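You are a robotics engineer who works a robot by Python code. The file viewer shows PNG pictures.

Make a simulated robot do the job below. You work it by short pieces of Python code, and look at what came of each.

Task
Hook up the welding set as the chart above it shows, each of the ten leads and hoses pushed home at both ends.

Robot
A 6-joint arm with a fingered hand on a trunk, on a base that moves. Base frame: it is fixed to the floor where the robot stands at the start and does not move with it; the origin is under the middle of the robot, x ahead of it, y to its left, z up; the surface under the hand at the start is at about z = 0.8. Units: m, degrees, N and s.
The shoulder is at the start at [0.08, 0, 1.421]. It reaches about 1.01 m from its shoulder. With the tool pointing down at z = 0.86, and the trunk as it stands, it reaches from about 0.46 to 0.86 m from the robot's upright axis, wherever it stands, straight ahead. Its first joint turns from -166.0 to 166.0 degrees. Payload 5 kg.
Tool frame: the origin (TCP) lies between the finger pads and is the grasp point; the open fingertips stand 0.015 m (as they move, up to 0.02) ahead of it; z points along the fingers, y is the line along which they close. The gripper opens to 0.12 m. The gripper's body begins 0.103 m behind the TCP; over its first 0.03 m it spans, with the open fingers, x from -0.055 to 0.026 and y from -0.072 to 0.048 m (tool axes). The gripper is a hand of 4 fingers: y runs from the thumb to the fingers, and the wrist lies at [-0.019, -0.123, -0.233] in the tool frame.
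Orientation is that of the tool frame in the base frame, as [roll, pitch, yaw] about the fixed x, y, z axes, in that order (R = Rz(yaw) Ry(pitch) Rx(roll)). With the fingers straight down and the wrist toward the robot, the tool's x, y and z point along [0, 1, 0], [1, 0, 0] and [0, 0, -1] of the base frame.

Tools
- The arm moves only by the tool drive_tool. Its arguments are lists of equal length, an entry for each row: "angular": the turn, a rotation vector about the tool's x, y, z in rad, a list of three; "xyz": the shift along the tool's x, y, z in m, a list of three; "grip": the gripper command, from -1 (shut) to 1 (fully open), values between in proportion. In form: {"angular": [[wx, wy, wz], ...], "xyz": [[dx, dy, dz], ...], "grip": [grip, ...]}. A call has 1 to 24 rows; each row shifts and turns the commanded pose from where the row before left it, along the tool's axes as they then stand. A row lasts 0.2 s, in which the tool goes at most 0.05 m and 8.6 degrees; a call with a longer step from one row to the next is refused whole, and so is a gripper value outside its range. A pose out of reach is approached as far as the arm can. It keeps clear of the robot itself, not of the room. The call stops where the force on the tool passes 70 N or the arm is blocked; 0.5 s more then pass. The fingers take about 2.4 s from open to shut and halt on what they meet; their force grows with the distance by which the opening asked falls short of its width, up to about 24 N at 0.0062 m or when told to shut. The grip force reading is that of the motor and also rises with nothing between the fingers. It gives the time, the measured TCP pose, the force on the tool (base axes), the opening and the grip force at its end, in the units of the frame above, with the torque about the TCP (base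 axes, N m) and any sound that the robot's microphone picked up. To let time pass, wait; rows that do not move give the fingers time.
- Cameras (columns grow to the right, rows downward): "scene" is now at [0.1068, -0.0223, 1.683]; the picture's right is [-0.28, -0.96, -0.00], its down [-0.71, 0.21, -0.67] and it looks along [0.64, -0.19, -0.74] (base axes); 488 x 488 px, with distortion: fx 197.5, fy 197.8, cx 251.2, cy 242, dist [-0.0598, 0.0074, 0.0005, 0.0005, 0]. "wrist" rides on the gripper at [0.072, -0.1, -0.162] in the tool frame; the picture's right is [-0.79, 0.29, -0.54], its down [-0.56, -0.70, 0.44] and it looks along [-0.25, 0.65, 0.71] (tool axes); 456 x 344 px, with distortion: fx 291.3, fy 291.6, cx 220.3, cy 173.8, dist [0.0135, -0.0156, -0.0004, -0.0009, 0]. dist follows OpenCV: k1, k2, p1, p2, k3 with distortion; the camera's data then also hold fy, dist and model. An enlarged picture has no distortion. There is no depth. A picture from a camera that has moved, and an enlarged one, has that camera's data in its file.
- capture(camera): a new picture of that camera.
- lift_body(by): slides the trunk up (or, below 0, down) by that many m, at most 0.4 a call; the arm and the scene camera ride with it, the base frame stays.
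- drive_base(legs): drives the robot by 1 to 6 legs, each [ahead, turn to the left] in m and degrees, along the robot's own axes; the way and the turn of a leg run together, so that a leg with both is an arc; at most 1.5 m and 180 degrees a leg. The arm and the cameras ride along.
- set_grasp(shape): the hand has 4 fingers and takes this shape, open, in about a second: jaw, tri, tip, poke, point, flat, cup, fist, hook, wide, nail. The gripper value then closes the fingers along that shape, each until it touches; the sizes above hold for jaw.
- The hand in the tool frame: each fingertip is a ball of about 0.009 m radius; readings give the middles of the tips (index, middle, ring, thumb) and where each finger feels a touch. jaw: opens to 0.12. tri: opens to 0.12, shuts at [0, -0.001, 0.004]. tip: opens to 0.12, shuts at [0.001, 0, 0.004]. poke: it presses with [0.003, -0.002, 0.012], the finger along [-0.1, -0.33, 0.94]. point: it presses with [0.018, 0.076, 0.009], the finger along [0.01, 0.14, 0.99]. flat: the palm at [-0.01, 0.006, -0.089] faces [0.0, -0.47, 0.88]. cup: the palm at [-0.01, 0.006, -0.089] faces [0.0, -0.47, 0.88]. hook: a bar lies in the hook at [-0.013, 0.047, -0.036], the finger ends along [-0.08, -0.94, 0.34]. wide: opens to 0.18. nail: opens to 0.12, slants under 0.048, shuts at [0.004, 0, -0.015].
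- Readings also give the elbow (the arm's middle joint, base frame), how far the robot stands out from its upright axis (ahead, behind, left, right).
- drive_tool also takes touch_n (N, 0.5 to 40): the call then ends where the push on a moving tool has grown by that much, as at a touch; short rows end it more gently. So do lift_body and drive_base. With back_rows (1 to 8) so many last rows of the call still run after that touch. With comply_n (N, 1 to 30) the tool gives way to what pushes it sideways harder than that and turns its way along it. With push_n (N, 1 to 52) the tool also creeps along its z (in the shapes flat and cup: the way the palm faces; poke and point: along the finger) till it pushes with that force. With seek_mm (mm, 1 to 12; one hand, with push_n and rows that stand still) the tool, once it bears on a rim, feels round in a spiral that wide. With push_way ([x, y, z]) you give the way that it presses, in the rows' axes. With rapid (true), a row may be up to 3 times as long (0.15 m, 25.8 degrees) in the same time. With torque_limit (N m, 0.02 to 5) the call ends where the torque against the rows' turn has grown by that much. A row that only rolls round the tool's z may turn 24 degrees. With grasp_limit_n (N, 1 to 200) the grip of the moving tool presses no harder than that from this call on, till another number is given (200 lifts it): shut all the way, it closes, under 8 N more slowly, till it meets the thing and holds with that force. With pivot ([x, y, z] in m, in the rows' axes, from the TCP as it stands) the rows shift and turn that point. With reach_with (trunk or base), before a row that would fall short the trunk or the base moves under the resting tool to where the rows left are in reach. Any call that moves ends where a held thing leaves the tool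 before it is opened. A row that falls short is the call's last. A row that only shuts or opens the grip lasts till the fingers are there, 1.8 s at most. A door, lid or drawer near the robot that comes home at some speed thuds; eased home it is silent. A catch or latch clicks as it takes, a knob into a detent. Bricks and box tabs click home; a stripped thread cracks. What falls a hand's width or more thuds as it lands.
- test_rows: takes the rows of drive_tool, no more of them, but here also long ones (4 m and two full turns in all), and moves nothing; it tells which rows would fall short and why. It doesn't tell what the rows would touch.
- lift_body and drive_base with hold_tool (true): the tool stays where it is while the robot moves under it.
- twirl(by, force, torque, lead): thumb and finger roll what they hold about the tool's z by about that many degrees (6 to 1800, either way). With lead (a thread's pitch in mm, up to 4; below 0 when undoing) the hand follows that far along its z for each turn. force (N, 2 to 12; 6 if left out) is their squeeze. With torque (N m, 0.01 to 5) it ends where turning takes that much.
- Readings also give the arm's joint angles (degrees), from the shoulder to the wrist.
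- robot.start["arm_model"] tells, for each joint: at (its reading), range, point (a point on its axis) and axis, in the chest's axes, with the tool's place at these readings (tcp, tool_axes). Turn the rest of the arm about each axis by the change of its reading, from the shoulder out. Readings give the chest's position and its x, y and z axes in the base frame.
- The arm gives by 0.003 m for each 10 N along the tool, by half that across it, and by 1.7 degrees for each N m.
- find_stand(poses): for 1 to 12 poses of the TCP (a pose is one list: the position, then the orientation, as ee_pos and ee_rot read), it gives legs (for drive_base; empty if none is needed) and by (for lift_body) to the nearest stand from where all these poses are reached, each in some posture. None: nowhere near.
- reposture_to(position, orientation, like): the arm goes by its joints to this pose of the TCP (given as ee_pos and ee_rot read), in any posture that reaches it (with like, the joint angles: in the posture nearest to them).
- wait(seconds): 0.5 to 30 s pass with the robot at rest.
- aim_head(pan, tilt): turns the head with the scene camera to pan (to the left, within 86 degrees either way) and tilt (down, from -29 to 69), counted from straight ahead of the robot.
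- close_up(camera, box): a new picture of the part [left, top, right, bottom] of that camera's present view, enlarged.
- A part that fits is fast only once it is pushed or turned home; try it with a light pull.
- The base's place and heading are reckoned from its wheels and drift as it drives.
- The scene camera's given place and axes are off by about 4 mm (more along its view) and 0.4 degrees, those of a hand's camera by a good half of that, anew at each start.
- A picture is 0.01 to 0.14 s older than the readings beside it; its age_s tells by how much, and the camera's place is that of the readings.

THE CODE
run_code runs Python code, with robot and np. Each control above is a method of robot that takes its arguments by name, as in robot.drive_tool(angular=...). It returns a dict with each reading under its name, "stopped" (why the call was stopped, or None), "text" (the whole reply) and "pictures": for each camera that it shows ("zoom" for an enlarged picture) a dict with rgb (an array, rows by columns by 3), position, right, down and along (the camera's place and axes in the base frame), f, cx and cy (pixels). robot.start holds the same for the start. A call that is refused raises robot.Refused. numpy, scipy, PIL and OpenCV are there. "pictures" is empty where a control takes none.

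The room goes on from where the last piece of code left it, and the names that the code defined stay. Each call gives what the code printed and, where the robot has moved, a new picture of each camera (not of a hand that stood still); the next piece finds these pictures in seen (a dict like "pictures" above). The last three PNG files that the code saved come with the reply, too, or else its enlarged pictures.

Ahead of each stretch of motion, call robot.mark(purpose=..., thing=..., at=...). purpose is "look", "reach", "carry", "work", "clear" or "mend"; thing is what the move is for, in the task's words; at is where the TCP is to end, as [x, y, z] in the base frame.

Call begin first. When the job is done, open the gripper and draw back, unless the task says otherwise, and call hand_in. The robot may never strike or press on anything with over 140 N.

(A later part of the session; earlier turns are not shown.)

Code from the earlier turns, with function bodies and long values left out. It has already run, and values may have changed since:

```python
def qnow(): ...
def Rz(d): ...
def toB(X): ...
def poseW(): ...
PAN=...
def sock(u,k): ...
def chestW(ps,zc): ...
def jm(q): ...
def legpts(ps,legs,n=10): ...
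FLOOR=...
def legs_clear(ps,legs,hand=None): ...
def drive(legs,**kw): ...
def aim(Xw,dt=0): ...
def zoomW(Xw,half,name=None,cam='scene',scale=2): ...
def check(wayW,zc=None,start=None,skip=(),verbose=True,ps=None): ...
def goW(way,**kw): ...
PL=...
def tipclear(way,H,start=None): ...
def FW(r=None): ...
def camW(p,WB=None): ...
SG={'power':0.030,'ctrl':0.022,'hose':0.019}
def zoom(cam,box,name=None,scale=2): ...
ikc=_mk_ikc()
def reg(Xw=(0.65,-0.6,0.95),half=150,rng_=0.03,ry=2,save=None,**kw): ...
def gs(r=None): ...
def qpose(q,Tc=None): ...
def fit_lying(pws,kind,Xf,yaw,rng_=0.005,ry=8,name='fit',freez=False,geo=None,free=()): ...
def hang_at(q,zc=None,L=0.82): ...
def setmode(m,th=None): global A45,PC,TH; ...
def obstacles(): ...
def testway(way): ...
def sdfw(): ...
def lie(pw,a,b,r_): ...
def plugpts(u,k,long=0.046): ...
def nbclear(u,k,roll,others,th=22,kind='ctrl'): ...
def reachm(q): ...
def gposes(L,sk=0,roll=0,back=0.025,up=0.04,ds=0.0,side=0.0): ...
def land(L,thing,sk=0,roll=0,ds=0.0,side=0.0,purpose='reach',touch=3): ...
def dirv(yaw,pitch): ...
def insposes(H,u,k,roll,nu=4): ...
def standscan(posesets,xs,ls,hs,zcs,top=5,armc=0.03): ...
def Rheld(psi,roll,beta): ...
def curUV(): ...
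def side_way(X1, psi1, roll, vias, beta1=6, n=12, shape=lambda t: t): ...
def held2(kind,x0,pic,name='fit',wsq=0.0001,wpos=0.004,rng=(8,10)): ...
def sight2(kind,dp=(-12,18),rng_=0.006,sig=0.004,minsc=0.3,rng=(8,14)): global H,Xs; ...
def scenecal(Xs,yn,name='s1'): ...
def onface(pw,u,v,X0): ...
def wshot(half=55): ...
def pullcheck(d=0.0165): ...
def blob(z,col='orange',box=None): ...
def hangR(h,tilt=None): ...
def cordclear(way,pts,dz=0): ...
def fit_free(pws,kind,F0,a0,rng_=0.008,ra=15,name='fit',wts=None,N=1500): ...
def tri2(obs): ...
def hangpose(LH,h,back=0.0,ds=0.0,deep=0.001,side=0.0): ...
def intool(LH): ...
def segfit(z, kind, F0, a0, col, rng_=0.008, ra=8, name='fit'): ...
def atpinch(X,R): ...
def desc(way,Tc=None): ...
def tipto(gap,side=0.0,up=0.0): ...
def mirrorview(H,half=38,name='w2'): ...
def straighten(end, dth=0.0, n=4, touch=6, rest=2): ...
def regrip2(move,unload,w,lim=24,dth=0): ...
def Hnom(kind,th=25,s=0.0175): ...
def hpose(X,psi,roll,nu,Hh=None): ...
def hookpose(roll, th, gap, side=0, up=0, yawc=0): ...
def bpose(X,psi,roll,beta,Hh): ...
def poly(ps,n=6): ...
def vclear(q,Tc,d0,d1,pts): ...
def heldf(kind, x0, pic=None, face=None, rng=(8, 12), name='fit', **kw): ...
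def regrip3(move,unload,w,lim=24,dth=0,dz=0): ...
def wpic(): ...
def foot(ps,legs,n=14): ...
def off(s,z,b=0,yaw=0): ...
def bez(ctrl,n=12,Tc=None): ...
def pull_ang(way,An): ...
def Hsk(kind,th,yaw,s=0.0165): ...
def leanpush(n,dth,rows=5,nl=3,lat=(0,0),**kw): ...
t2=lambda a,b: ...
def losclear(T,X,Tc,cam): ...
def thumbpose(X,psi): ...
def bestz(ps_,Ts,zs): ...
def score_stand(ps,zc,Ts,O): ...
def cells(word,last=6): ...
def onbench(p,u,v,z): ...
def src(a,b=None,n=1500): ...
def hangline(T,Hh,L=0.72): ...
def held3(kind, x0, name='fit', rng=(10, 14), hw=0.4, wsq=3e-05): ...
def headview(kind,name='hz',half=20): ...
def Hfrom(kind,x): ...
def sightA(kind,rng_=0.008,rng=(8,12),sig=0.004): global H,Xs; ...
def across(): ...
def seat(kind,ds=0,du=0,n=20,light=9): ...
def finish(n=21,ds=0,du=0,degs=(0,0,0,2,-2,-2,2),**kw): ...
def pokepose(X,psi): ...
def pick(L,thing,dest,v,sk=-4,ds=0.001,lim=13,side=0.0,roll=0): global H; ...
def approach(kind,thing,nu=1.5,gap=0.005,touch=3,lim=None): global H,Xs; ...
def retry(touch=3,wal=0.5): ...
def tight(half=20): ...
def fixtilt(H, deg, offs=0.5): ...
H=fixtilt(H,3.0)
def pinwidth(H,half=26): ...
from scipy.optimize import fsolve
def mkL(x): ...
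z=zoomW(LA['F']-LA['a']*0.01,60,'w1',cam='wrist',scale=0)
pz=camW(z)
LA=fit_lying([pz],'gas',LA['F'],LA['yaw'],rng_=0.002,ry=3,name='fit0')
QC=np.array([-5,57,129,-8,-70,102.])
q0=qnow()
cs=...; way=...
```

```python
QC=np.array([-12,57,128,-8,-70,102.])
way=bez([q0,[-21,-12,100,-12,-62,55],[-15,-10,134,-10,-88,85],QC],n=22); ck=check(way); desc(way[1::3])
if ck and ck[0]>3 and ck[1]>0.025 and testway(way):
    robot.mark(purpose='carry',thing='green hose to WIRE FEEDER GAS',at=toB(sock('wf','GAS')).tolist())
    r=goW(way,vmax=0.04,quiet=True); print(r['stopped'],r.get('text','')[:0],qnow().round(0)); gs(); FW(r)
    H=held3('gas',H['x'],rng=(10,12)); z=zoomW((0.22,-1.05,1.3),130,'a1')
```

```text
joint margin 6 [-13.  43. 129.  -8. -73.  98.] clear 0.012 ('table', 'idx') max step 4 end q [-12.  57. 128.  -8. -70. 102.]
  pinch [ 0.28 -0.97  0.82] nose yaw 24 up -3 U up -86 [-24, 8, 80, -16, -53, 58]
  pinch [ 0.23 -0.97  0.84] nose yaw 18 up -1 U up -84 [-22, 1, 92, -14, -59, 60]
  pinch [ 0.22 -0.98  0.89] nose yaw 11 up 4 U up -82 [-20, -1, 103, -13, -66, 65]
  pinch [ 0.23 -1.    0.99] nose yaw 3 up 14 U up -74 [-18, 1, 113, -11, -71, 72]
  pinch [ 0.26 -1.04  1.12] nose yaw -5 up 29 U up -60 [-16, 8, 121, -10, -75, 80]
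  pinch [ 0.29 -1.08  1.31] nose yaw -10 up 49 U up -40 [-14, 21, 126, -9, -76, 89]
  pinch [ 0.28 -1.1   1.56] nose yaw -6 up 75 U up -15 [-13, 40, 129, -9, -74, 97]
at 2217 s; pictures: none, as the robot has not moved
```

```python
way=bez([q0,[-22,2,104,-12,-65,55],[-17,-18,132,-10,-85,80],[-14,15,132,-9,-80,92],QC],n=22); ck=check(way); desc(way[1::3])
if ck and ck[0]>3 and ck[1]>0.025 and testway(way):
    robot.mark(purpose='carry',thing='green hose to WIRE FEEDER GAS',at=toB(sock('wf','GAS')).tolist())
    r=goW(way,vmax=0.04,quiet=True); print(r['stopped'],qnow().round(0)); gs(); FW(r)
    H=held3('gas',H['x'],rng=(10,12)); z=zoomW((0.22,-1.05,1.3),130,'a1')
```

```text
joint margin 5 [-13.  32. 130.  -9. -75.  95.] clear 0.037 ('table', 'idx') max step 5 end q [-12.  57. 128.  -8. -70. 102.]
  pinch [ 0.31 -0.98  0.86] nose yaw 23 up -0 U up -89 [-24, 10, 84, -15, -55, 58]
  pinch [ 0.26 -0.98  0.91] nose yaw 16 up 4 U up -85 [-22, 4, 99, -13, -64, 62]
  pinch [ 0.23 -0.99  0.97] nose yaw 7 up 11 U up -78 [-20, 0, 112, -12, -71, 69]
  pinch [ 0.23 -1.01  1.06] nose yaw -1 up 21 U up -68 [-18, 2, 121, -11, -76, 77]
  pinch [ 0.26 -1.04  1.18] nose yaw -8 up 36 U up -53 [-16, 10, 127, -10, -78, 85]
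  pinch [ 0.29 -1.08  1.36] nose yaw -12 up 55 U up -34 [-14, 23, 129, -9, -77, 92]
  pinch [ 0.28 -1.09  1.59] nose yaw -4 up 78 U up -12 [-13, 42, 129, -8, -73, 98]
every row is in reach
None [-12.  57. 127.  -8. -70. 102.]
  grip 2223.8 0.0094 13.2 [0.0056, 0.012, -0.0149] [0.0032, -0.018, -0.0175] ([0.0048, 0.0057, -0.0144], [0.0037, -0.0101, -0.0167])
  F W [ 0.1 -0.1 -1.2] T W [-0.028  0.029  0.   ] tips [0.0056, 0.012, -0.0149] [0.0032, -0.018, -0.0175]
held3 [-0.2 -2.1 17.   1.3 -3.7] score 0.72 tip [ 0.0327 -0.0017 -0.0007] next [(0.72, 1, -4), (0.7, -3, 2), (0.7, -3, 2), (0.7, -3, 2), (0.68, -6, 7), (0.68, -6, 7), (0.67, -4, 1)]
at 2227 s; pictures: scene, wrist, fit.png, a1.png
```

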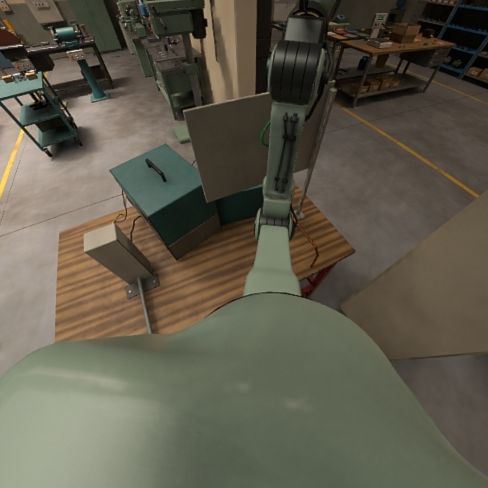

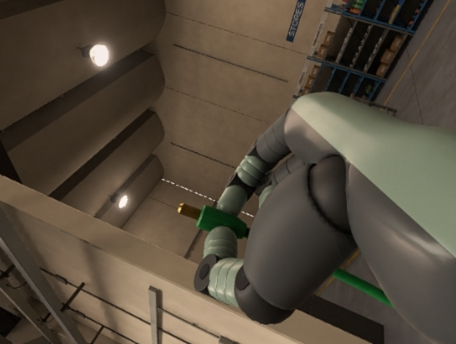

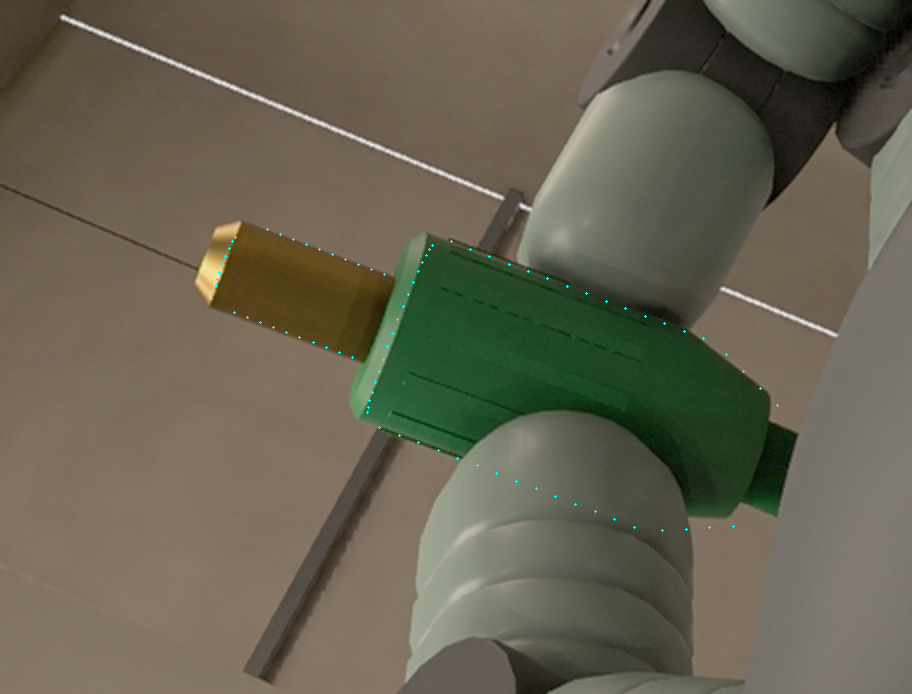

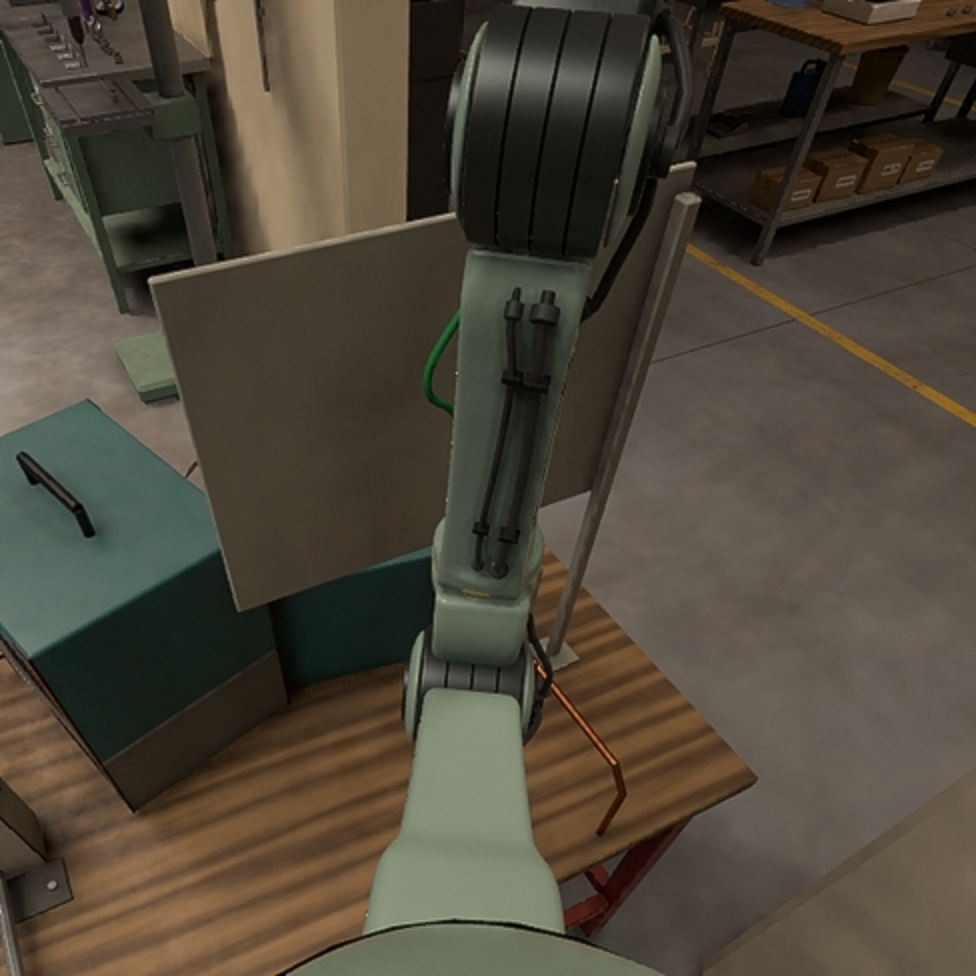

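```python
ps=poseW(); L0=[[-0.22,10]]; e=legpts(ps,L0,1)[-1]; Lg=L0+[[0,round(90-e[2],1)],[round(0.03-e[1],3),0],[0.8,-90],[0.70,0]]
print(Lg,legpts(ps,Lg,1).round(2),legs_clear(ps,Lg,hang_at(qnow(),L=0.75)),legs_clear(ps,Lg[:2],hang_at(qnow(),L=0.75)))
if legs_clear(ps,Lg,hang_at(qnow(),L=0.75))[1]>0.02:
    drive(Lg); gs(); aim((0.6,-0.6,0.95)); x=reg((0.6,-0.55,0.95),half=110,rng_=0.08,ry=4,save='reg')
```

```text
[[-0.22, 10], [0, np.float64(125.8)], [np.float64(0.569), 0], [0.8, -90], [0.7, 0]] [[ -0.47  -0.54 -35.81]
 [ -0.47  -0.54  89.99]
 [ -0.47   0.03  89.99]
 [  0.04   0.54  -0.01]
 [  0.74   0.54  -0.01]] (np.float64(0.31931304185041337), np.float64(0.05367387902473861)) (np.float64(0.31931304185041337), np.float64(0.05367387902473861))
stopped: None | time_s: 2249.3 | ee_pos: [2.4907, 0.7179, 1.7548] | force: [0.4, -0.1, -1.5] | robot x, y, heading: [1.8835, 1.0315, -38.5]
  W [0.6369 0.6613 5.2924]
  grip 2249.3 0.0086 12.4 [0.0059, 0.0117, -0.0155] [0.0042, -0.0179, -0.0171] ([0.0049, 0.0064, -0.0153], [0.0041, -0.01, -0.0161])
register [0.01   0.0081 0.4533] score 0.591
  at [0.6462 0.6691 5.7457]
at 2252 s; pictures: scene, wrist, reg.png
```

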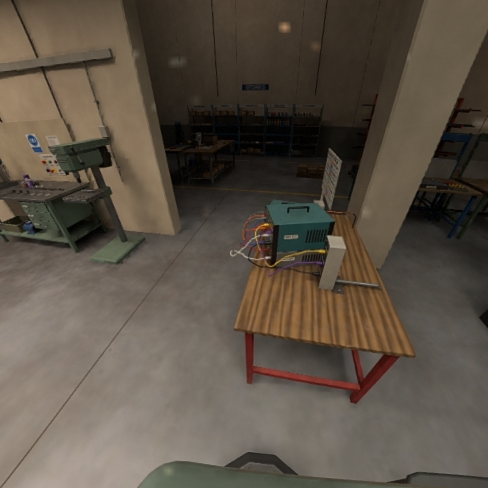

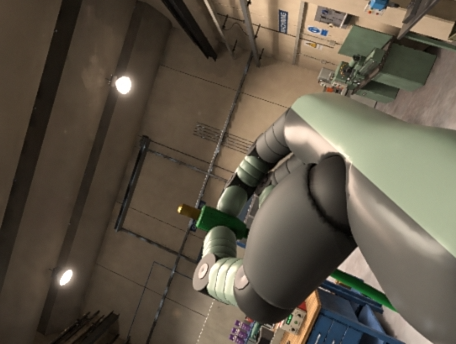

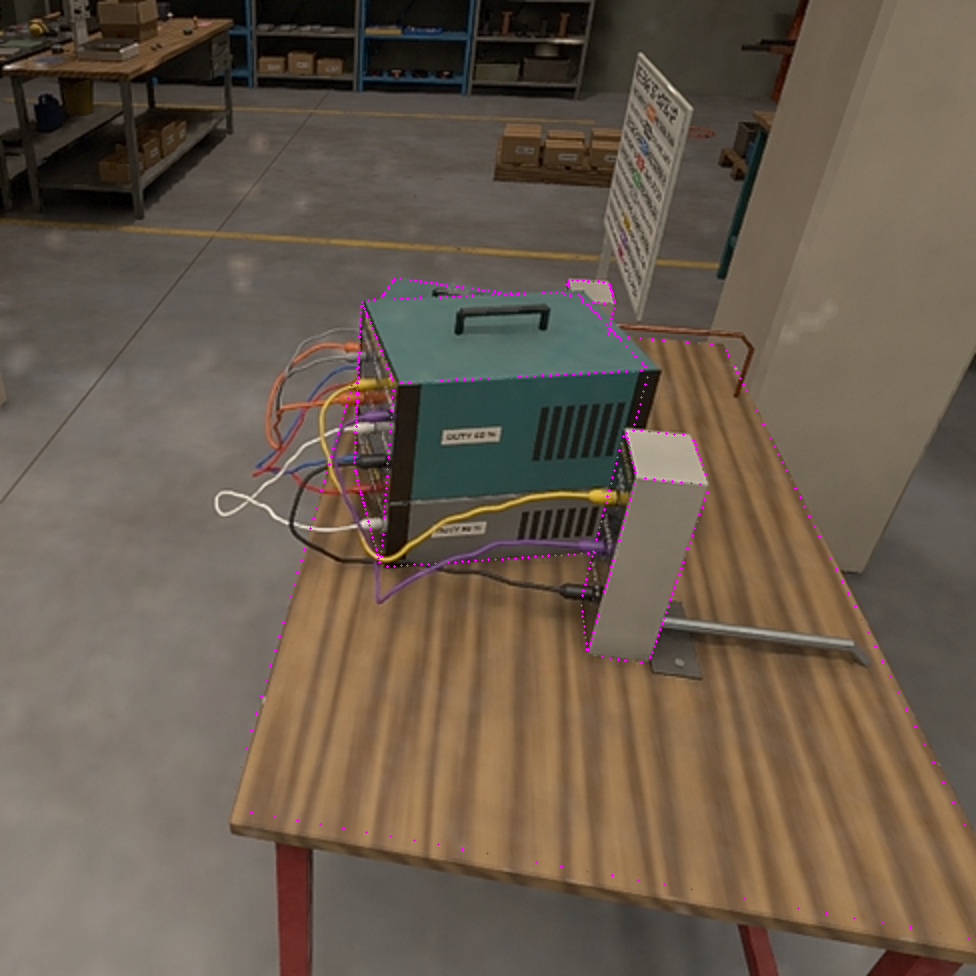

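```python
cs=cells('hangpose'); print(cs)
H=held3('gas',np.array([-0.1,-1.9,18,-0.5,-2.3]),rng=(10,12))
Xh=np.array([0.96,-1.20,0.27]); LH0=dict(F=Xh,a=np.array([0,0,-1.]),kind='gas'); O=obstacles(); res=[]
setmode('nail',20)
INS={roll:insposes(H,'wf','GAS',roll) for roll in (0,-15,-30)}
setmode('nail',17); HG={h:[hangpose(LH0,h,b,ds=0.003) for b in (0.11,0.0)] for h in range(-230,-129,10)}; setmode('nail',20)
def marg(Ts,ps,zc):
    Ci=np.linalg.inv(chestW(np.array(ps,float),zc)); qs=[ikc(Ci@T) for T in Ts]
    if any(q is None for q in qs): return -99,None
    return min(min(jm(q),abs(q[4])+5,reachm(q)*1000,q[1]+25) for q in qs),qs
for d in (1.3,1.4,1.5):
    for l in (-1.3,-1.45,-1.6,-1.75):
        for h in (-90,-120,-150):
            a=max(((*marg(Ts,(d,l,h),zc),roll,zc) for roll,Ts in INS.items() for zc in (1.3,1.38,1.47)),key=lambda t:t[0])
            b=max(((*marg(Ts,(d,l,h),zc),hh,zc) for hh,Ts in HG.items() for zc in (0.93,0.98,1.03)),key=lambda t:t[0])
            res.append((min(a[0],b[0]),d,l,h,a,b))
res.sort(key=lambda t:-t[0])
for m,d,l,h,a,b in res[:12]: print(round(m),d,l,h,'ins',round(a[0]),a[2:],a[1][-1].round(0).astype(int).tolist(),'hang',round(b[0]),b[2:],None if b[1] is None else [q.round(0).astype(int).tolist() for q in b[1]])
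```

```text
['code326', 'code327', 'code328', 'code354', 'code431', 'code432', 'code433', 'code434', 'code435', 'code436', 'code445', 'code446', 'code450', 'code527', 'code529', 'code530', 'code531', 'code532', 'code534', 'code535', 'code536', 'code537', 'code539', 'code576', 'code591', 'code592', 'code594', 'code595', 'code639', 'code641', 'code650', 'code661', 'code662', 'code664', 'code665', 'code712', 'code735']
held3 [-0.9 -1.9 18.5  0.4 -3.1] score 0.76 tip [ 0.0344 -0.0027 -0.0008] next [(0.76, 0, -3), (0.76, 0, -3), (0.76, 0, -3), (0.76, 0, -3), (0.76, 0, -3), (0.76, 0, -3), (0.76, 0, -3)]
21 1.4 -1.3 -120 ins 21 (-30, 1.38) [58, 9, 99, -69, -89, 91] hang 21 (-190, 1.03) [[133, -4, 54, 73, -90, 149], [114, 7, 41, 85, -76, 150]]
20 1.5 -1.45 -90 ins 45 (0, 1.47) [112, 35, 59, -34, -67, 92] hang 20 (-230, 0.98) [[125, -2, 64, 121, -26, 151], [129, 16, 39, 125, -32, 144]]
18 1.4 -1.45 -150 ins 22 (0, 1.47) [55, 9, 99, -30, -77, 81] hang 18 (-210, 1.03) [[110, -4, 55, 80, -80, 152], [95, 9, 37, 91, -69, 149]]
17 1.5 -1.45 -120 ins 40 (0, 1.47) [82, 28, 71, -33, -71, 88] hang 17 (-230, 0.98) [[98, -8, 69, 117, -28, 154], [101, 9, 50, 117, -32, 152]]
17 1.5 -1.45 -150 ins 34 (0, 1.47) [50, 22, 80, -33, -75, 87] hang 17 (-230, 1.03) [[66, -8, 58, 134, -34, 135], [71, 10, 36, 131, -39, 134]]
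16 1.4 -1.45 -120 ins 27 (0, 1.47) [87, 14, 92, -30, -75, 80] hang 16 (-220, 1.03) [[128, -6, 57, 94, -64, 152], [119, 10, 36, 103, -57, 147]]
16 1.4 -1.3 -150 ins 18 (-30, 1.38) [24, 5, 104, -70, -93, 91] hang 16 (-190, 1.03) [[108, -9, 59, 69, -93, 148], [86, 0, 50, 83, -77, 152]]
16 1.5 -1.3 -120 ins 34 (-30, 1.47) [58, 24, 63, -71, -81, 111] hang 16 (-210, 1.03) [[95, -9, 59, 112, -46, 147], [93, 8, 40, 116, -46, 143]]
15 1.5 -1.3 -150 ins 30 (-15, 1.47) [29, 18, 80, -55, -85, 104] hang 15 (-170, 0.98) [[89, 8, 51, 69, -97, 156], [75, 19, 35, 77, -85, 154]]
14 1.4 -1.45 -90 ins 33 (0, 1.47) [116, 20, 83, -31, -73, 82] hang 14 (-230, 1.03) [[139, -7, 57, 118, -42, 145], [139, 12, 34, 122, -44, 139]]
14 1.5 -1.3 -90 ins 37 (-15, 1.47) [93, 29, 63, -55, -78, 107] hang 14 (-220, 0.98) [[108, -11, 72, 132, -22, 142], [115, 4, 56, 122, -27, 150]]
14 1.4 -1.3 -90 ins 27 (-30, 1.38) [89, 15, 92, -68, -87, 92] hang 14 (-200, 1.03) [[150, -8, 58, 87, -73, 152], [137, 6, 42, 96, -63, 150]]
at 2254 s; pictures: fit.png
```

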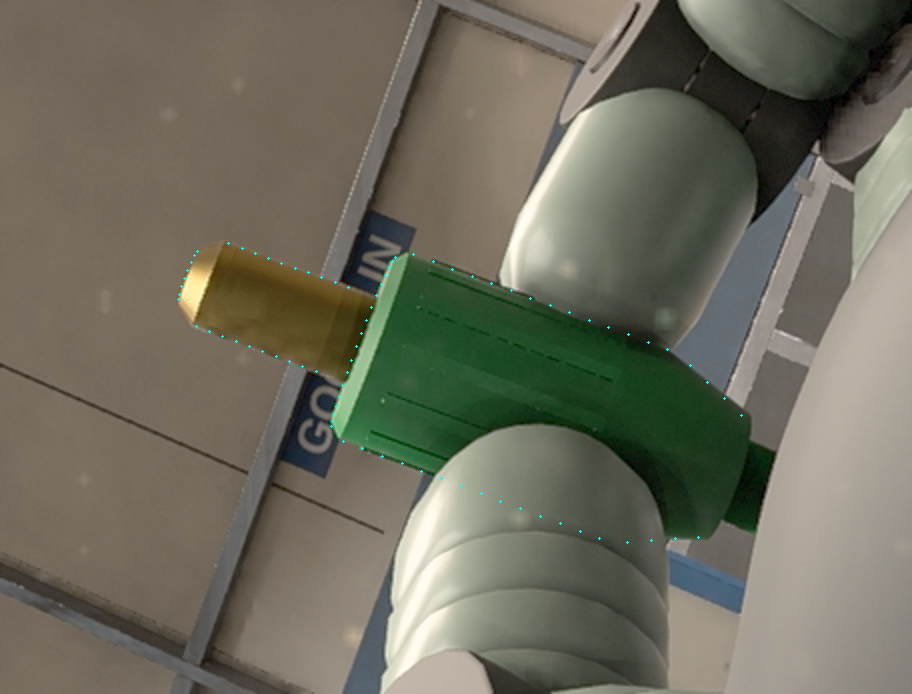

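```python
import re
print([l for l in robot.start['text'].split('\n') if 'trunk' in l.lower() or 'chest' in l.lower()][:4])
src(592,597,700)
Xh=np.array([0.99,-1.19,0.30]); LH0=dict(F=Xh,a=np.array([0,0,-1.]),kind='gas')
setmode('nail',17); HG={h:[hangpose(LH0,h,b,ds=0.003) for b in (0.10,0.0)] for h in range(110,180,10)}; setmode('nail',20)
for ps_ in [(1.5,-1.45,-125),(1.52,-1.52,-130),(1.55,-1.45,-130),(1.48,-1.58,-135)]:
    a=max(((*marg(Ts,ps_,zc),roll,zc) for roll,Ts in INS.items() if roll==-15 for zc in (1.3,1.38,1.47)),key=lambda t:t[0]); print(ps_,'ins',round(a[0]),a[2:],a[1][-1].round(0).astype(int).tolist())
    for zc in (0.75,0.8,0.87,0.95,1.0):
        b=max(((*marg(Ts,ps_,zc),hh,zc) for hh,Ts in HG.items()),key=lambda t:t[0]); print('    ',round(b[0]),b[2:],None if b[1] is None else [q.round(0).astype(int).tolist() for q in b[1]])
```

```text
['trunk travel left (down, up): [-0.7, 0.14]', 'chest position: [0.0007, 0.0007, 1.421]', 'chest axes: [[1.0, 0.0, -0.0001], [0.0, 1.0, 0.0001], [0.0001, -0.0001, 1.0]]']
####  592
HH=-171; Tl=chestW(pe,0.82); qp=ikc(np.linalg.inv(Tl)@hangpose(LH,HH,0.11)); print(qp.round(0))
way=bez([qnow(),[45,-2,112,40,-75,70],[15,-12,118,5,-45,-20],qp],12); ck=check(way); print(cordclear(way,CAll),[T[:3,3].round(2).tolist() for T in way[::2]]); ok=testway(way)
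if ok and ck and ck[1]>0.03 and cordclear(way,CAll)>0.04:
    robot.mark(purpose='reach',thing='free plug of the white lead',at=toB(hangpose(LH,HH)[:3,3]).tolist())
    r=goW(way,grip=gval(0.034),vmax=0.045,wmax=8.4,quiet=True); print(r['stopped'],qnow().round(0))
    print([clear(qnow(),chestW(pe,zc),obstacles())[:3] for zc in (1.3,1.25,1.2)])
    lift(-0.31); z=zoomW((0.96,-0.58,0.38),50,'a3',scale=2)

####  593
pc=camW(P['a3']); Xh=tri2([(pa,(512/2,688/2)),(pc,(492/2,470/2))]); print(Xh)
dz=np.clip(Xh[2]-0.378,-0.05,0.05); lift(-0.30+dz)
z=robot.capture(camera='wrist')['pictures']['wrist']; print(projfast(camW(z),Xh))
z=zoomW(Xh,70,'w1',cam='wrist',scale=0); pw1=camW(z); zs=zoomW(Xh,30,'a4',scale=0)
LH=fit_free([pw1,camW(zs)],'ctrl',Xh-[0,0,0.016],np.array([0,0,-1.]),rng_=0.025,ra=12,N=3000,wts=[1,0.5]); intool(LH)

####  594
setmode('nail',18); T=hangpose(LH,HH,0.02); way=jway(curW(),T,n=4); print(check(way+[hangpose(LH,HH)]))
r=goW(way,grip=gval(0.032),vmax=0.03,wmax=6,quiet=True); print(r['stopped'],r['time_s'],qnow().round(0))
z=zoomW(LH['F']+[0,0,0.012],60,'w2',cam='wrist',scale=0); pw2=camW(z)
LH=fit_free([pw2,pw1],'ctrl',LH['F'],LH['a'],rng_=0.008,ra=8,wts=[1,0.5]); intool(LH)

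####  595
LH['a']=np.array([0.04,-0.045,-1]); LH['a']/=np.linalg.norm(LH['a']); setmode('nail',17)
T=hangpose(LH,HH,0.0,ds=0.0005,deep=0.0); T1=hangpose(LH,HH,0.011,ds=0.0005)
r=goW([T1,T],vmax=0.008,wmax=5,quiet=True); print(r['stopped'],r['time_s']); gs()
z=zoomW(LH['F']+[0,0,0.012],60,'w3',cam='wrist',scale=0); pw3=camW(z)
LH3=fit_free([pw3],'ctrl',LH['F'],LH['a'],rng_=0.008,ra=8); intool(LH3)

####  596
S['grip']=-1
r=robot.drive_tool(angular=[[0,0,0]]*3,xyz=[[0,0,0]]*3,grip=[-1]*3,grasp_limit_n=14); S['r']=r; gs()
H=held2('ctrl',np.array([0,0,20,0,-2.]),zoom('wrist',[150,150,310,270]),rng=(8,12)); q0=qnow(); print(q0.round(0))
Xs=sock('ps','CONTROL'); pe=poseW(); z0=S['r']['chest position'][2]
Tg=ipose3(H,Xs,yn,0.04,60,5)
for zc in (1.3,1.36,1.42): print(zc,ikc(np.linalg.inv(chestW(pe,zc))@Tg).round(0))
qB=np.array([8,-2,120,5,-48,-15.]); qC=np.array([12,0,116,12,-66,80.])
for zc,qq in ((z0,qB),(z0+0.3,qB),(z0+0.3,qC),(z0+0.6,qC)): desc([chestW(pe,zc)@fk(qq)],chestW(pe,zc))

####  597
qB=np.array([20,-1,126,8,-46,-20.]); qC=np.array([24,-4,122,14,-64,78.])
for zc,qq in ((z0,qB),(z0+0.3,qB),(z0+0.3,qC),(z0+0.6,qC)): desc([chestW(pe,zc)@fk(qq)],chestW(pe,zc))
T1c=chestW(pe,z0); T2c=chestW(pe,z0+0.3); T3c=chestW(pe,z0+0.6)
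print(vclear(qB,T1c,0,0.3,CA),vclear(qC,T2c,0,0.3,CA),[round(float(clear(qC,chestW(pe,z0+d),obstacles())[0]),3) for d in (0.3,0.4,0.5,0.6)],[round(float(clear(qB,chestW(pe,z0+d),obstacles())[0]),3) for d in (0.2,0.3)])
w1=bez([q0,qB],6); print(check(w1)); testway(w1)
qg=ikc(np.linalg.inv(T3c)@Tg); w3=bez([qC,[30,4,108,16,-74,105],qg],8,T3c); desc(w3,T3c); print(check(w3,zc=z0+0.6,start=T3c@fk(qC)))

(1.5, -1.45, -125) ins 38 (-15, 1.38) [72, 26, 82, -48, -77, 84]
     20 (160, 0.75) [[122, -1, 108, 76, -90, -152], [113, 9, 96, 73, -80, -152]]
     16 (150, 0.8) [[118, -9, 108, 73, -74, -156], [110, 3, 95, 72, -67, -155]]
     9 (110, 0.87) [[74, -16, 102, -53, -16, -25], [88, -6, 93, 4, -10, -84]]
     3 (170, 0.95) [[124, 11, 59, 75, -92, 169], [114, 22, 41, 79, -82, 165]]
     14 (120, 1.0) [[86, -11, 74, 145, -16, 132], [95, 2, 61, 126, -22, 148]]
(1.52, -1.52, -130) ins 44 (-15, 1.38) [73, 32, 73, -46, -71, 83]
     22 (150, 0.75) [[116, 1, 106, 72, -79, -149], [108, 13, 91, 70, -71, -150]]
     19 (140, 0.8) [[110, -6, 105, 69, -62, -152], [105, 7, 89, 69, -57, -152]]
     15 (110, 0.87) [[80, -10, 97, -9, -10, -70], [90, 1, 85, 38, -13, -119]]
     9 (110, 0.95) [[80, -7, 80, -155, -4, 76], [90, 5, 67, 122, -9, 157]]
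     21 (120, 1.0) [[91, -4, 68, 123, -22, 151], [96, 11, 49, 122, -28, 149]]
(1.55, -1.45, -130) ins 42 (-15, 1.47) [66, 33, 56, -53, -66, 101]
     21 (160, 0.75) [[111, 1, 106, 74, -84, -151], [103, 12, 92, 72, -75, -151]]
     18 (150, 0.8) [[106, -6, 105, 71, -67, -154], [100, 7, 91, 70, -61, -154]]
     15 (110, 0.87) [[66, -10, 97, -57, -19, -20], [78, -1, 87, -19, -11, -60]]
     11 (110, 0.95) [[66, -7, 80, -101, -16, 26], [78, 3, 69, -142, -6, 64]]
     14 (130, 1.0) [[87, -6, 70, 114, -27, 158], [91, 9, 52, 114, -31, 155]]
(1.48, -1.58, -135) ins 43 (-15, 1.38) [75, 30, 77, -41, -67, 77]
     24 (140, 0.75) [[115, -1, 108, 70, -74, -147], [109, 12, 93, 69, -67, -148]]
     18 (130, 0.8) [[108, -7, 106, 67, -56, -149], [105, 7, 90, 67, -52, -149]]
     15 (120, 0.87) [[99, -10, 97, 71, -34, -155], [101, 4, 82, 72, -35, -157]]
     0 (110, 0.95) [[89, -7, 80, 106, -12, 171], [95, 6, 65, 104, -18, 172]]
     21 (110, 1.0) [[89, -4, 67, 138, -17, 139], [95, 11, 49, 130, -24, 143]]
at 2254 s; pictures: none, as the robot has not moved
```

```python
setmode('nail',17); HG={h:[hangpose(LH0,h,b,ds=0.003) for b in (0.08,0.0)] for h in range(90,160,10)}; setmode('nail',20)
for ps_ in [(1.55,-1.5,-130),(1.6,-1.5,-132),(1.57,-1.57,-135),(1.62,-1.42,-130)]:
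    for roll in (0,-15,-30):
        a=max(((*marg(INS[roll],ps_,zc),roll,zc) for zc in (1.3,1.38,1.47)),key=lambda t:t[0]); print(ps_,'ins',round(a[0]),a[2:],a[1][-1].round(0).astype(int).tolist())
    for zc in (0.74,0.79):
        for hh,Ts in HG.items():
            m,qs=marg(Ts,ps_,zc)
            if m>12 and abs(qs[1][3])<66: print('    ',round(m),zc,hh,[q.round(0).astype(int).tolist() for q in qs])
```

```text
(1.55, -1.5, -130) ins 41 (0, 1.47) [74, 37, 55, -34, -64, 90]
(1.55, -1.5, -130) ins 44 (-15, 1.38) [70, 35, 67, -48, -71, 87]
(1.55, -1.5, -130) ins 45 (-30, 1.38) [67, 34, 61, -66, -67, 96]
     28 0.74 90 [[63, 3, 105, -53, -49, -28], [74, 7, 100, -44, -41, -37]]
     23 0.74 100 [[69, -2, 111, -37, -39, -44], [79, 4, 104, -23, -34, -57]]
     20 0.74 110 [[77, -5, 114, -9, -33, -71], [85, 3, 105, 5, -32, -85]]
     18 0.74 120 [[86, -7, 116, 24, -35, -103], [91, 3, 104, 32, -36, -111]]
     19 0.74 130 [[95, -6, 114, 48, -46, -126], [96, 5, 102, 50, -46, -128]]
     23 0.74 140 [[103, -2, 111, 61, -60, -138], [101, 9, 98, 61, -57, -139]]
     27 0.79 90 [[63, 2, 97, -59, -45, -19], [74, 6, 93, -51, -36, -27]]
     22 0.79 100 [[69, -3, 103, -44, -33, -35], [79, 3, 96, -29, -26, -50]]
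     19 0.79 110 [[77, -6, 107, -12, -24, -67], [85, 2, 97, 7, -23, -87]]
     17 0.79 120 [[86, -8, 108, 31, -28, -111], [91, 3, 97, 39, -30, -119]]
     18 0.79 130 [[95, -7, 107, 55, -41, -135], [96, 5, 95, 57, -41, -138]]
     22 0.79 140 [[103, -3, 103, 66, -56, -147], [101, 8, 91, 66, -53, -148]]
(1.6, -1.5, -132) ins 39 (0, 1.38) [71, 46, 53, -33, -71, 87]
(1.6, -1.5, -132) ins 40 (-15, 1.3) [67, 45, 62, -47, -75, 84]
(1.6, -1.5, -132) ins 44 (-30, 1.3) [64, 43, 58, -64, -70, 91]
     35 0.74 90 [[60, 10, 97, -55, -50, -25], [69, 13, 92, -48, -42, -32]]
     29 0.74 100 [[65, 4, 103, -40, -40, -40], [74, 10, 96, -29, -34, -51]]
     25 0.74 110 [[71, 0, 108, -15, -33, -64], [79, 9, 98, -2, -30, -78]]
     24 0.74 120 [[79, -1, 110, 17, -33, -96], [84, 8, 98, 26, -33, -105]]
     24 0.74 130 [[87, -1, 109, 42, -42, -121], [89, 10, 96, 46, -42, -125]]
     27 0.74 140 [[95, 2, 106, 58, -55, -135], [94, 13, 92, 59, -52, -138]]
     34 0.79 90 [[60, 9, 89, -62, -45, -16], [69, 12, 85, -56, -37, -22]]
     28 0.79 100 [[65, 3, 96, -48, -34, -31], [74, 9, 89, -37, -27, -42]]
     24 0.79 110 [[71, -1, 101, -20, -25, -59], [79, 8, 91, -2, -22, -77]]
     23 0.79 120 [[79, -2, 103, 22, -25, -102], [84, 8, 91, 33, -26, -114]]
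     23 0.79 130 [[87, -2, 102, 50, -36, -130], [89, 9, 89, 54, -36, -135]]
     25 0.79 140 [[95, 1, 99, 63, -51, -144], [94, 12, 85, 65, -48, -147]]
(1.57, -1.57, -135) ins 40 (0, 1.38) [74, 46, 54, -30, -68, 81]
(1.57, -1.57, -135) ins 43 (-15, 1.3) [70, 44, 64, -44, -72, 79]
(1.57, -1.57, -135) ins 47 (-30, 1.3) [67, 41, 61, -61, -65, 86]
     33 0.74 90 [[66, 8, 99, -47, -43, -34], [76, 13, 92, -37, -36, -43]]
     28 0.74 100 [[72, 3, 104, -26, -35, -55], [80, 11, 95, -13, -30, -67]]
     26 0.74 110 [[80, 1, 107, 5, -32, -84], [85, 10, 96, 17, -31, -96]]
     26 0.74 120 [[88, 1, 108, 34, -38, -113], [91, 11, 95, 40, -38, -119]]
     27 0.74 130 [[95, 2, 106, 53, -49, -131], [95, 13, 92, 55, -48, -134]]
     28 0.74 140 [[102, 6, 101, 64, -62, -141], [99, 17, 86, 65, -58, -144]]
     32 0.79 90 [[66, 7, 91, -54, -37, -24], [76, 12, 85, -46, -29, -33]]
     27 0.79 100 [[72, 3, 97, -32, -27, -47], [80, 10, 88, -17, -22, -62]]
     25 0.79 110 [[80, 0, 100, 7, -24, -86], [85, 10, 88, 22, -23, -102]]
     25 0.79 120 [[88, 0, 100, 42, -31, -122], [91, 10, 87, 48, -32, -129]]
     27 0.79 130 [[95, 2, 98, 59, -45, -140], [95, 13, 84, 62, -43, -144]]
(1.62, -1.42, -130) ins 39 (0, 1.38) [66, 45, 55, -36, -76, 93]
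(1.62, -1.42, -130) ins 36 (-15, 1.38) [62, 44, 50, -53, -73, 99]
(1.62, -1.42, -130) ins 39 (-30, 1.3) [59, 44, 56, -67, -76, 95]
     37 0.74 90 [[51, 12, 94, -62, -58, -18], [61, 13, 93, -56, -49, -24]]
     30 0.74 100 [[55, 5, 102, -52, -48, -29], [65, 9, 97, -43, -40, -38]]
     25 0.74 110 [[61, 0, 108, -34, -38, -46], [70, 7, 101, -21, -33, -59]]
     22 0.74 120 [[68, -3, 112, -6, -32, -73], [76, 6, 102, 7, -31, -87]]
     21 0.74 130 [[77, -4, 113, 26, -36, -105], [81, 6, 101, 33, -36, -112]]
     22 0.74 140 [[86, -3, 112, 48, -46, -126], [86, 8, 99, 51, -46, -129]]
     25 0.74 150 [[93, 0, 108, 61, -60, -139], [91, 11, 95, 61, -57, -140]]
     36 0.79 90 [[51, 11, 87, -67, -54, -9], [61, 12, 85, -63, -45, -14]]
     29 0.79 100 [[55, 4, 95, -58, -43, -20], [65, 8, 90, -51, -34, -28]]
     24 0.79 110 [[61, -1, 101, -42, -31, -37], [70, 6, 93, -27, -25, -52]]
     21 0.79 120 [[68, -4, 104, -8, -24, -71], [76, 5, 94, 10, -23, -89]]
     20 0.79 130 [[77, -5, 106, 33, -28, -113], [81, 5, 94, 41, -30, -121]]
     21 0.79 140 [[86, -4, 104, 55, -41, -136], [86, 7, 91, 58, -41, -139]]
at 2254 s; pictures: none, as the robot has not moved
```

```python
z=zoom('scene',[0,100,260,360],'a1',scale=2); pz=camW(z)
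k=488/260
for nm,(u,v) in dict(plate1=(144,241),plate2=(121,263),plate3=(93,260),pillar=(180,235),table=(98,147)).items(): print(nm,onbench(pz,u*k,(v-100)*k,0.0).round(2))
print(list(FLOOR))
ps=poseW()
def mkL(x): return [[x[0],-90-ps[2]],[x[1],0],[0.25,-42]]
x=fsolve(lambda x:legpts(ps,mkL(x),1)[-1][:2]-[1.58,-1.52],[1.4,1.0]); Lg=[[round(float(a),3),round(float(b),1)] for a,b in mkL(x)]; print(Lg,legpts(ps,Lg,2).round(2),legs_clear(ps,Lg,hang_at(qnow(),L=0.75)))
```

```text
plate1 [ 3.09 -1.63  0.  ]
plate2 [ 3.02 -1.04  0.  ]
plate3 [ 3.5  -1.02  0.  ]
pillar [ 2.56 -1.94  0.  ]
table [ 17.23 -14.08  -0.  ]
['table', 'pillar', 'rack', 'cab', 'rail']
[[1.551, -95.7], [1.037, 0.0], [0.25, -42.0]] [[   1.36    0.43  -42.1 ]
 [   1.67   -0.25  -89.95]
 [   1.67   -0.77  -89.95]
 [   1.67   -1.29  -89.95]
 [   1.65   -1.41 -110.95]
 [   1.58   -1.52 -131.95]] (np.float64(0.6274597400700445), np.float64(0.6843832689581424))
at 2257 s; pictures: a1.png
```

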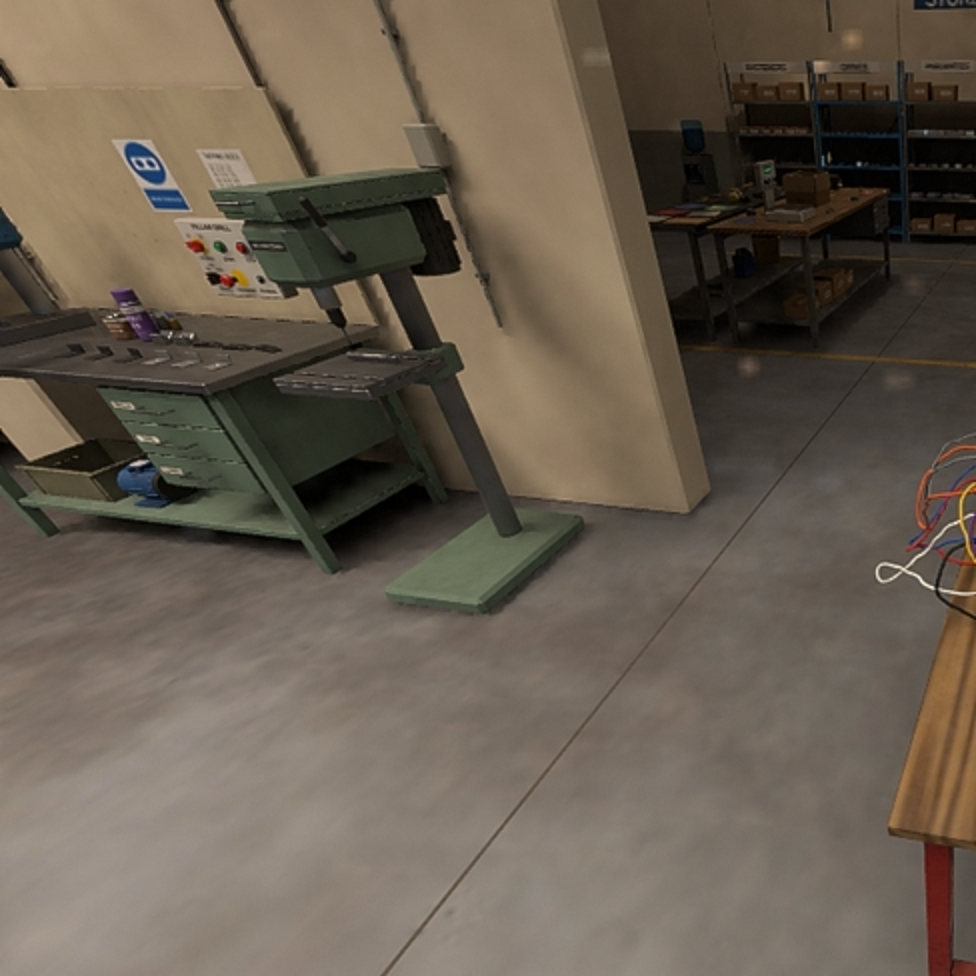

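```python
def mkL(x): return [[1.45,x[0]],[x[1],0],[0.3,-132-ps[2]-x[0]]]
x=fsolve(lambda x:legpts(ps,mkL(x),1)[-1][:2]-[1.58,-1.52],[-92,1.0]); Lg=[[round(float(a),3),round(float(b),1)] for a,b in mkL(x)]; print(Lg,legpts(ps,Lg,2).round(2),legs_clear(ps,Lg,hang_at(qnow(),L=0.75)))
drive(Lg); gs(); aim((0.8,-1.05,0.95)); x=reg((0.7,-1.0,0.95),half=110,rng_=0.08,ry=4,save='reg')
```

```text
[[1.45, -93.0], [1.069, 0.0], [0.3, -44.7]] [[   1.32    0.46  -40.75]
 [   1.63   -0.18  -87.25]
 [   1.65   -0.71  -87.25]
 [   1.68   -1.24  -87.25]
 [   1.66   -1.39 -109.6 ]
 [   1.58   -1.52 -131.95]] (np.float64(0.6197483157812097), np.float64(0.6850166921354264))
stopped: None | time_s: 2283.2 | ee_pos: [0.1576, -1.1565, 1.7547] | force: [0.5, 1.3, 0.0] | robot x, y, heading: [0.8374, -1.0792, 175.6]
  W [   1.3696   -1.5729 -140.1543]
  grip 2283.2 0.0087 13.0 [0.005, 0.0111, -0.0149] [0.0036, -0.0173, -0.0167] ([0.0056, 0.0057, -0.0149], [0.0023, -0.0102, -0.016])
register [ 0.0391 -0.0253  2.4973] score 0.74
  at [   1.41     -1.5948 -137.657 ]
at 2285 s; pictures: scene, wrist, reg.png
```

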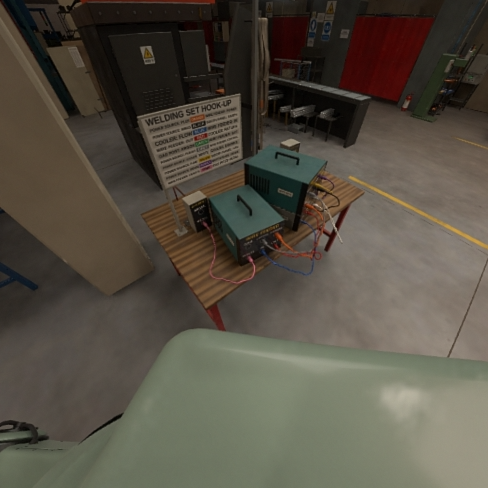

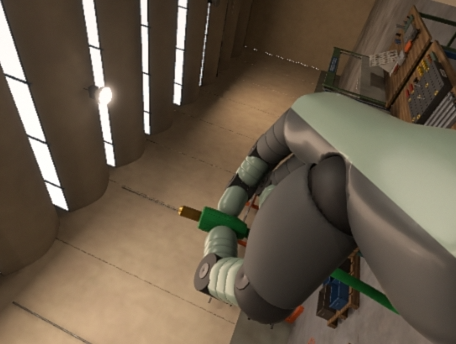

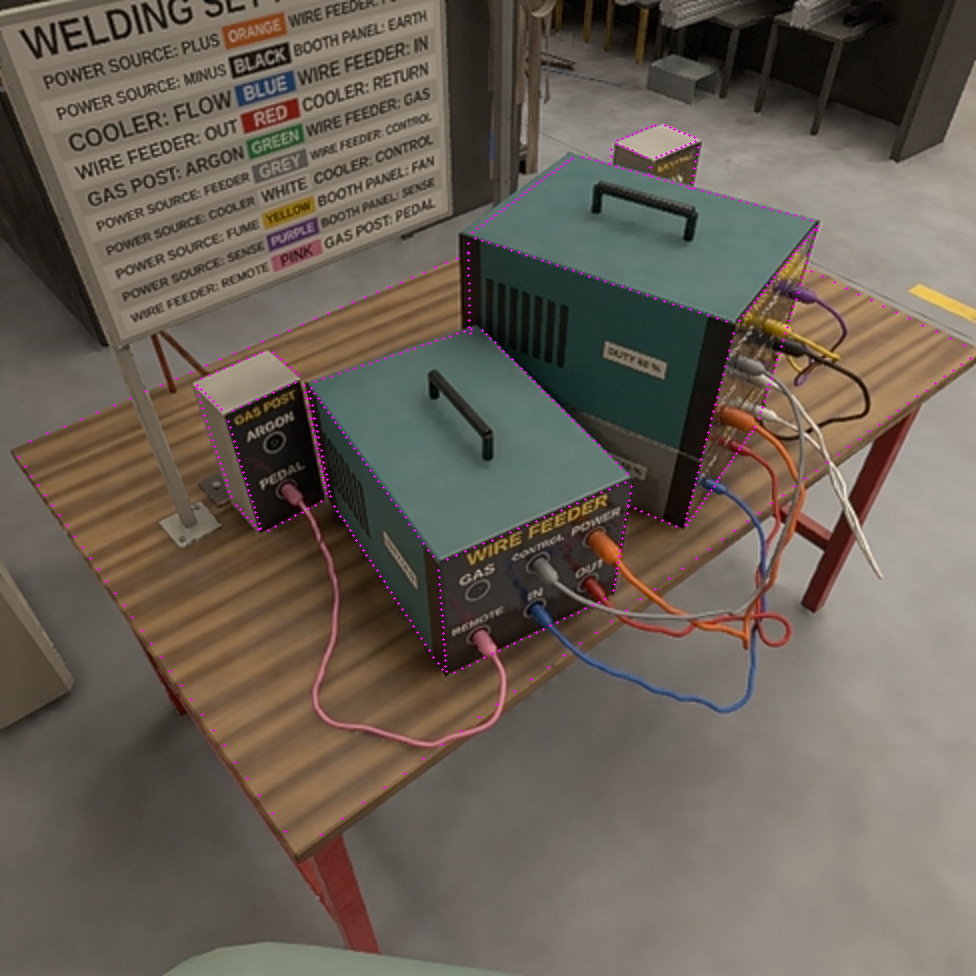

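```python
Xs=sock('wf','GAS'); yn=PAN['wf']['yaw']; n_=Rz(yn)[:,0]; sd=Rz(yn)[:,1]
for roll in (0,-15,-30):
    for zc in (1.38,1.47): m,qs=marg(insposes(H,'wf','GAS',roll),poseW(),zc); print(roll,zc,round(m),[q.round(0).astype(int).tolist() for q in qs[::2]])
```

```text
0 1.38 34 [[87, 15, 101, -14, -70, 65], [82, 26, 89, -22, -78, 65]]
0 1.47 37 [[87, 12, 90, -16, -57, 69], [82, 23, 78, -23, -65, 70]]
-15 1.38 34 [[83, 11, 101, -29, -58, 69], [78, 22, 90, -37, -68, 69]]
-15 1.47 34 [[83, 9, 88, -36, -46, 79], [78, 20, 77, -42, -57, 79]]
-30 1.38 33 [[80, 8, 97, -49, -46, 79], [74, 18, 87, -55, -59, 79]]
-30 1.47 32 [[80, 7, 82, -63, -38, 97], [74, 18, 72, -65, -51, 94]]
at 2285 s; pictures: none, as the robot has not moved
```

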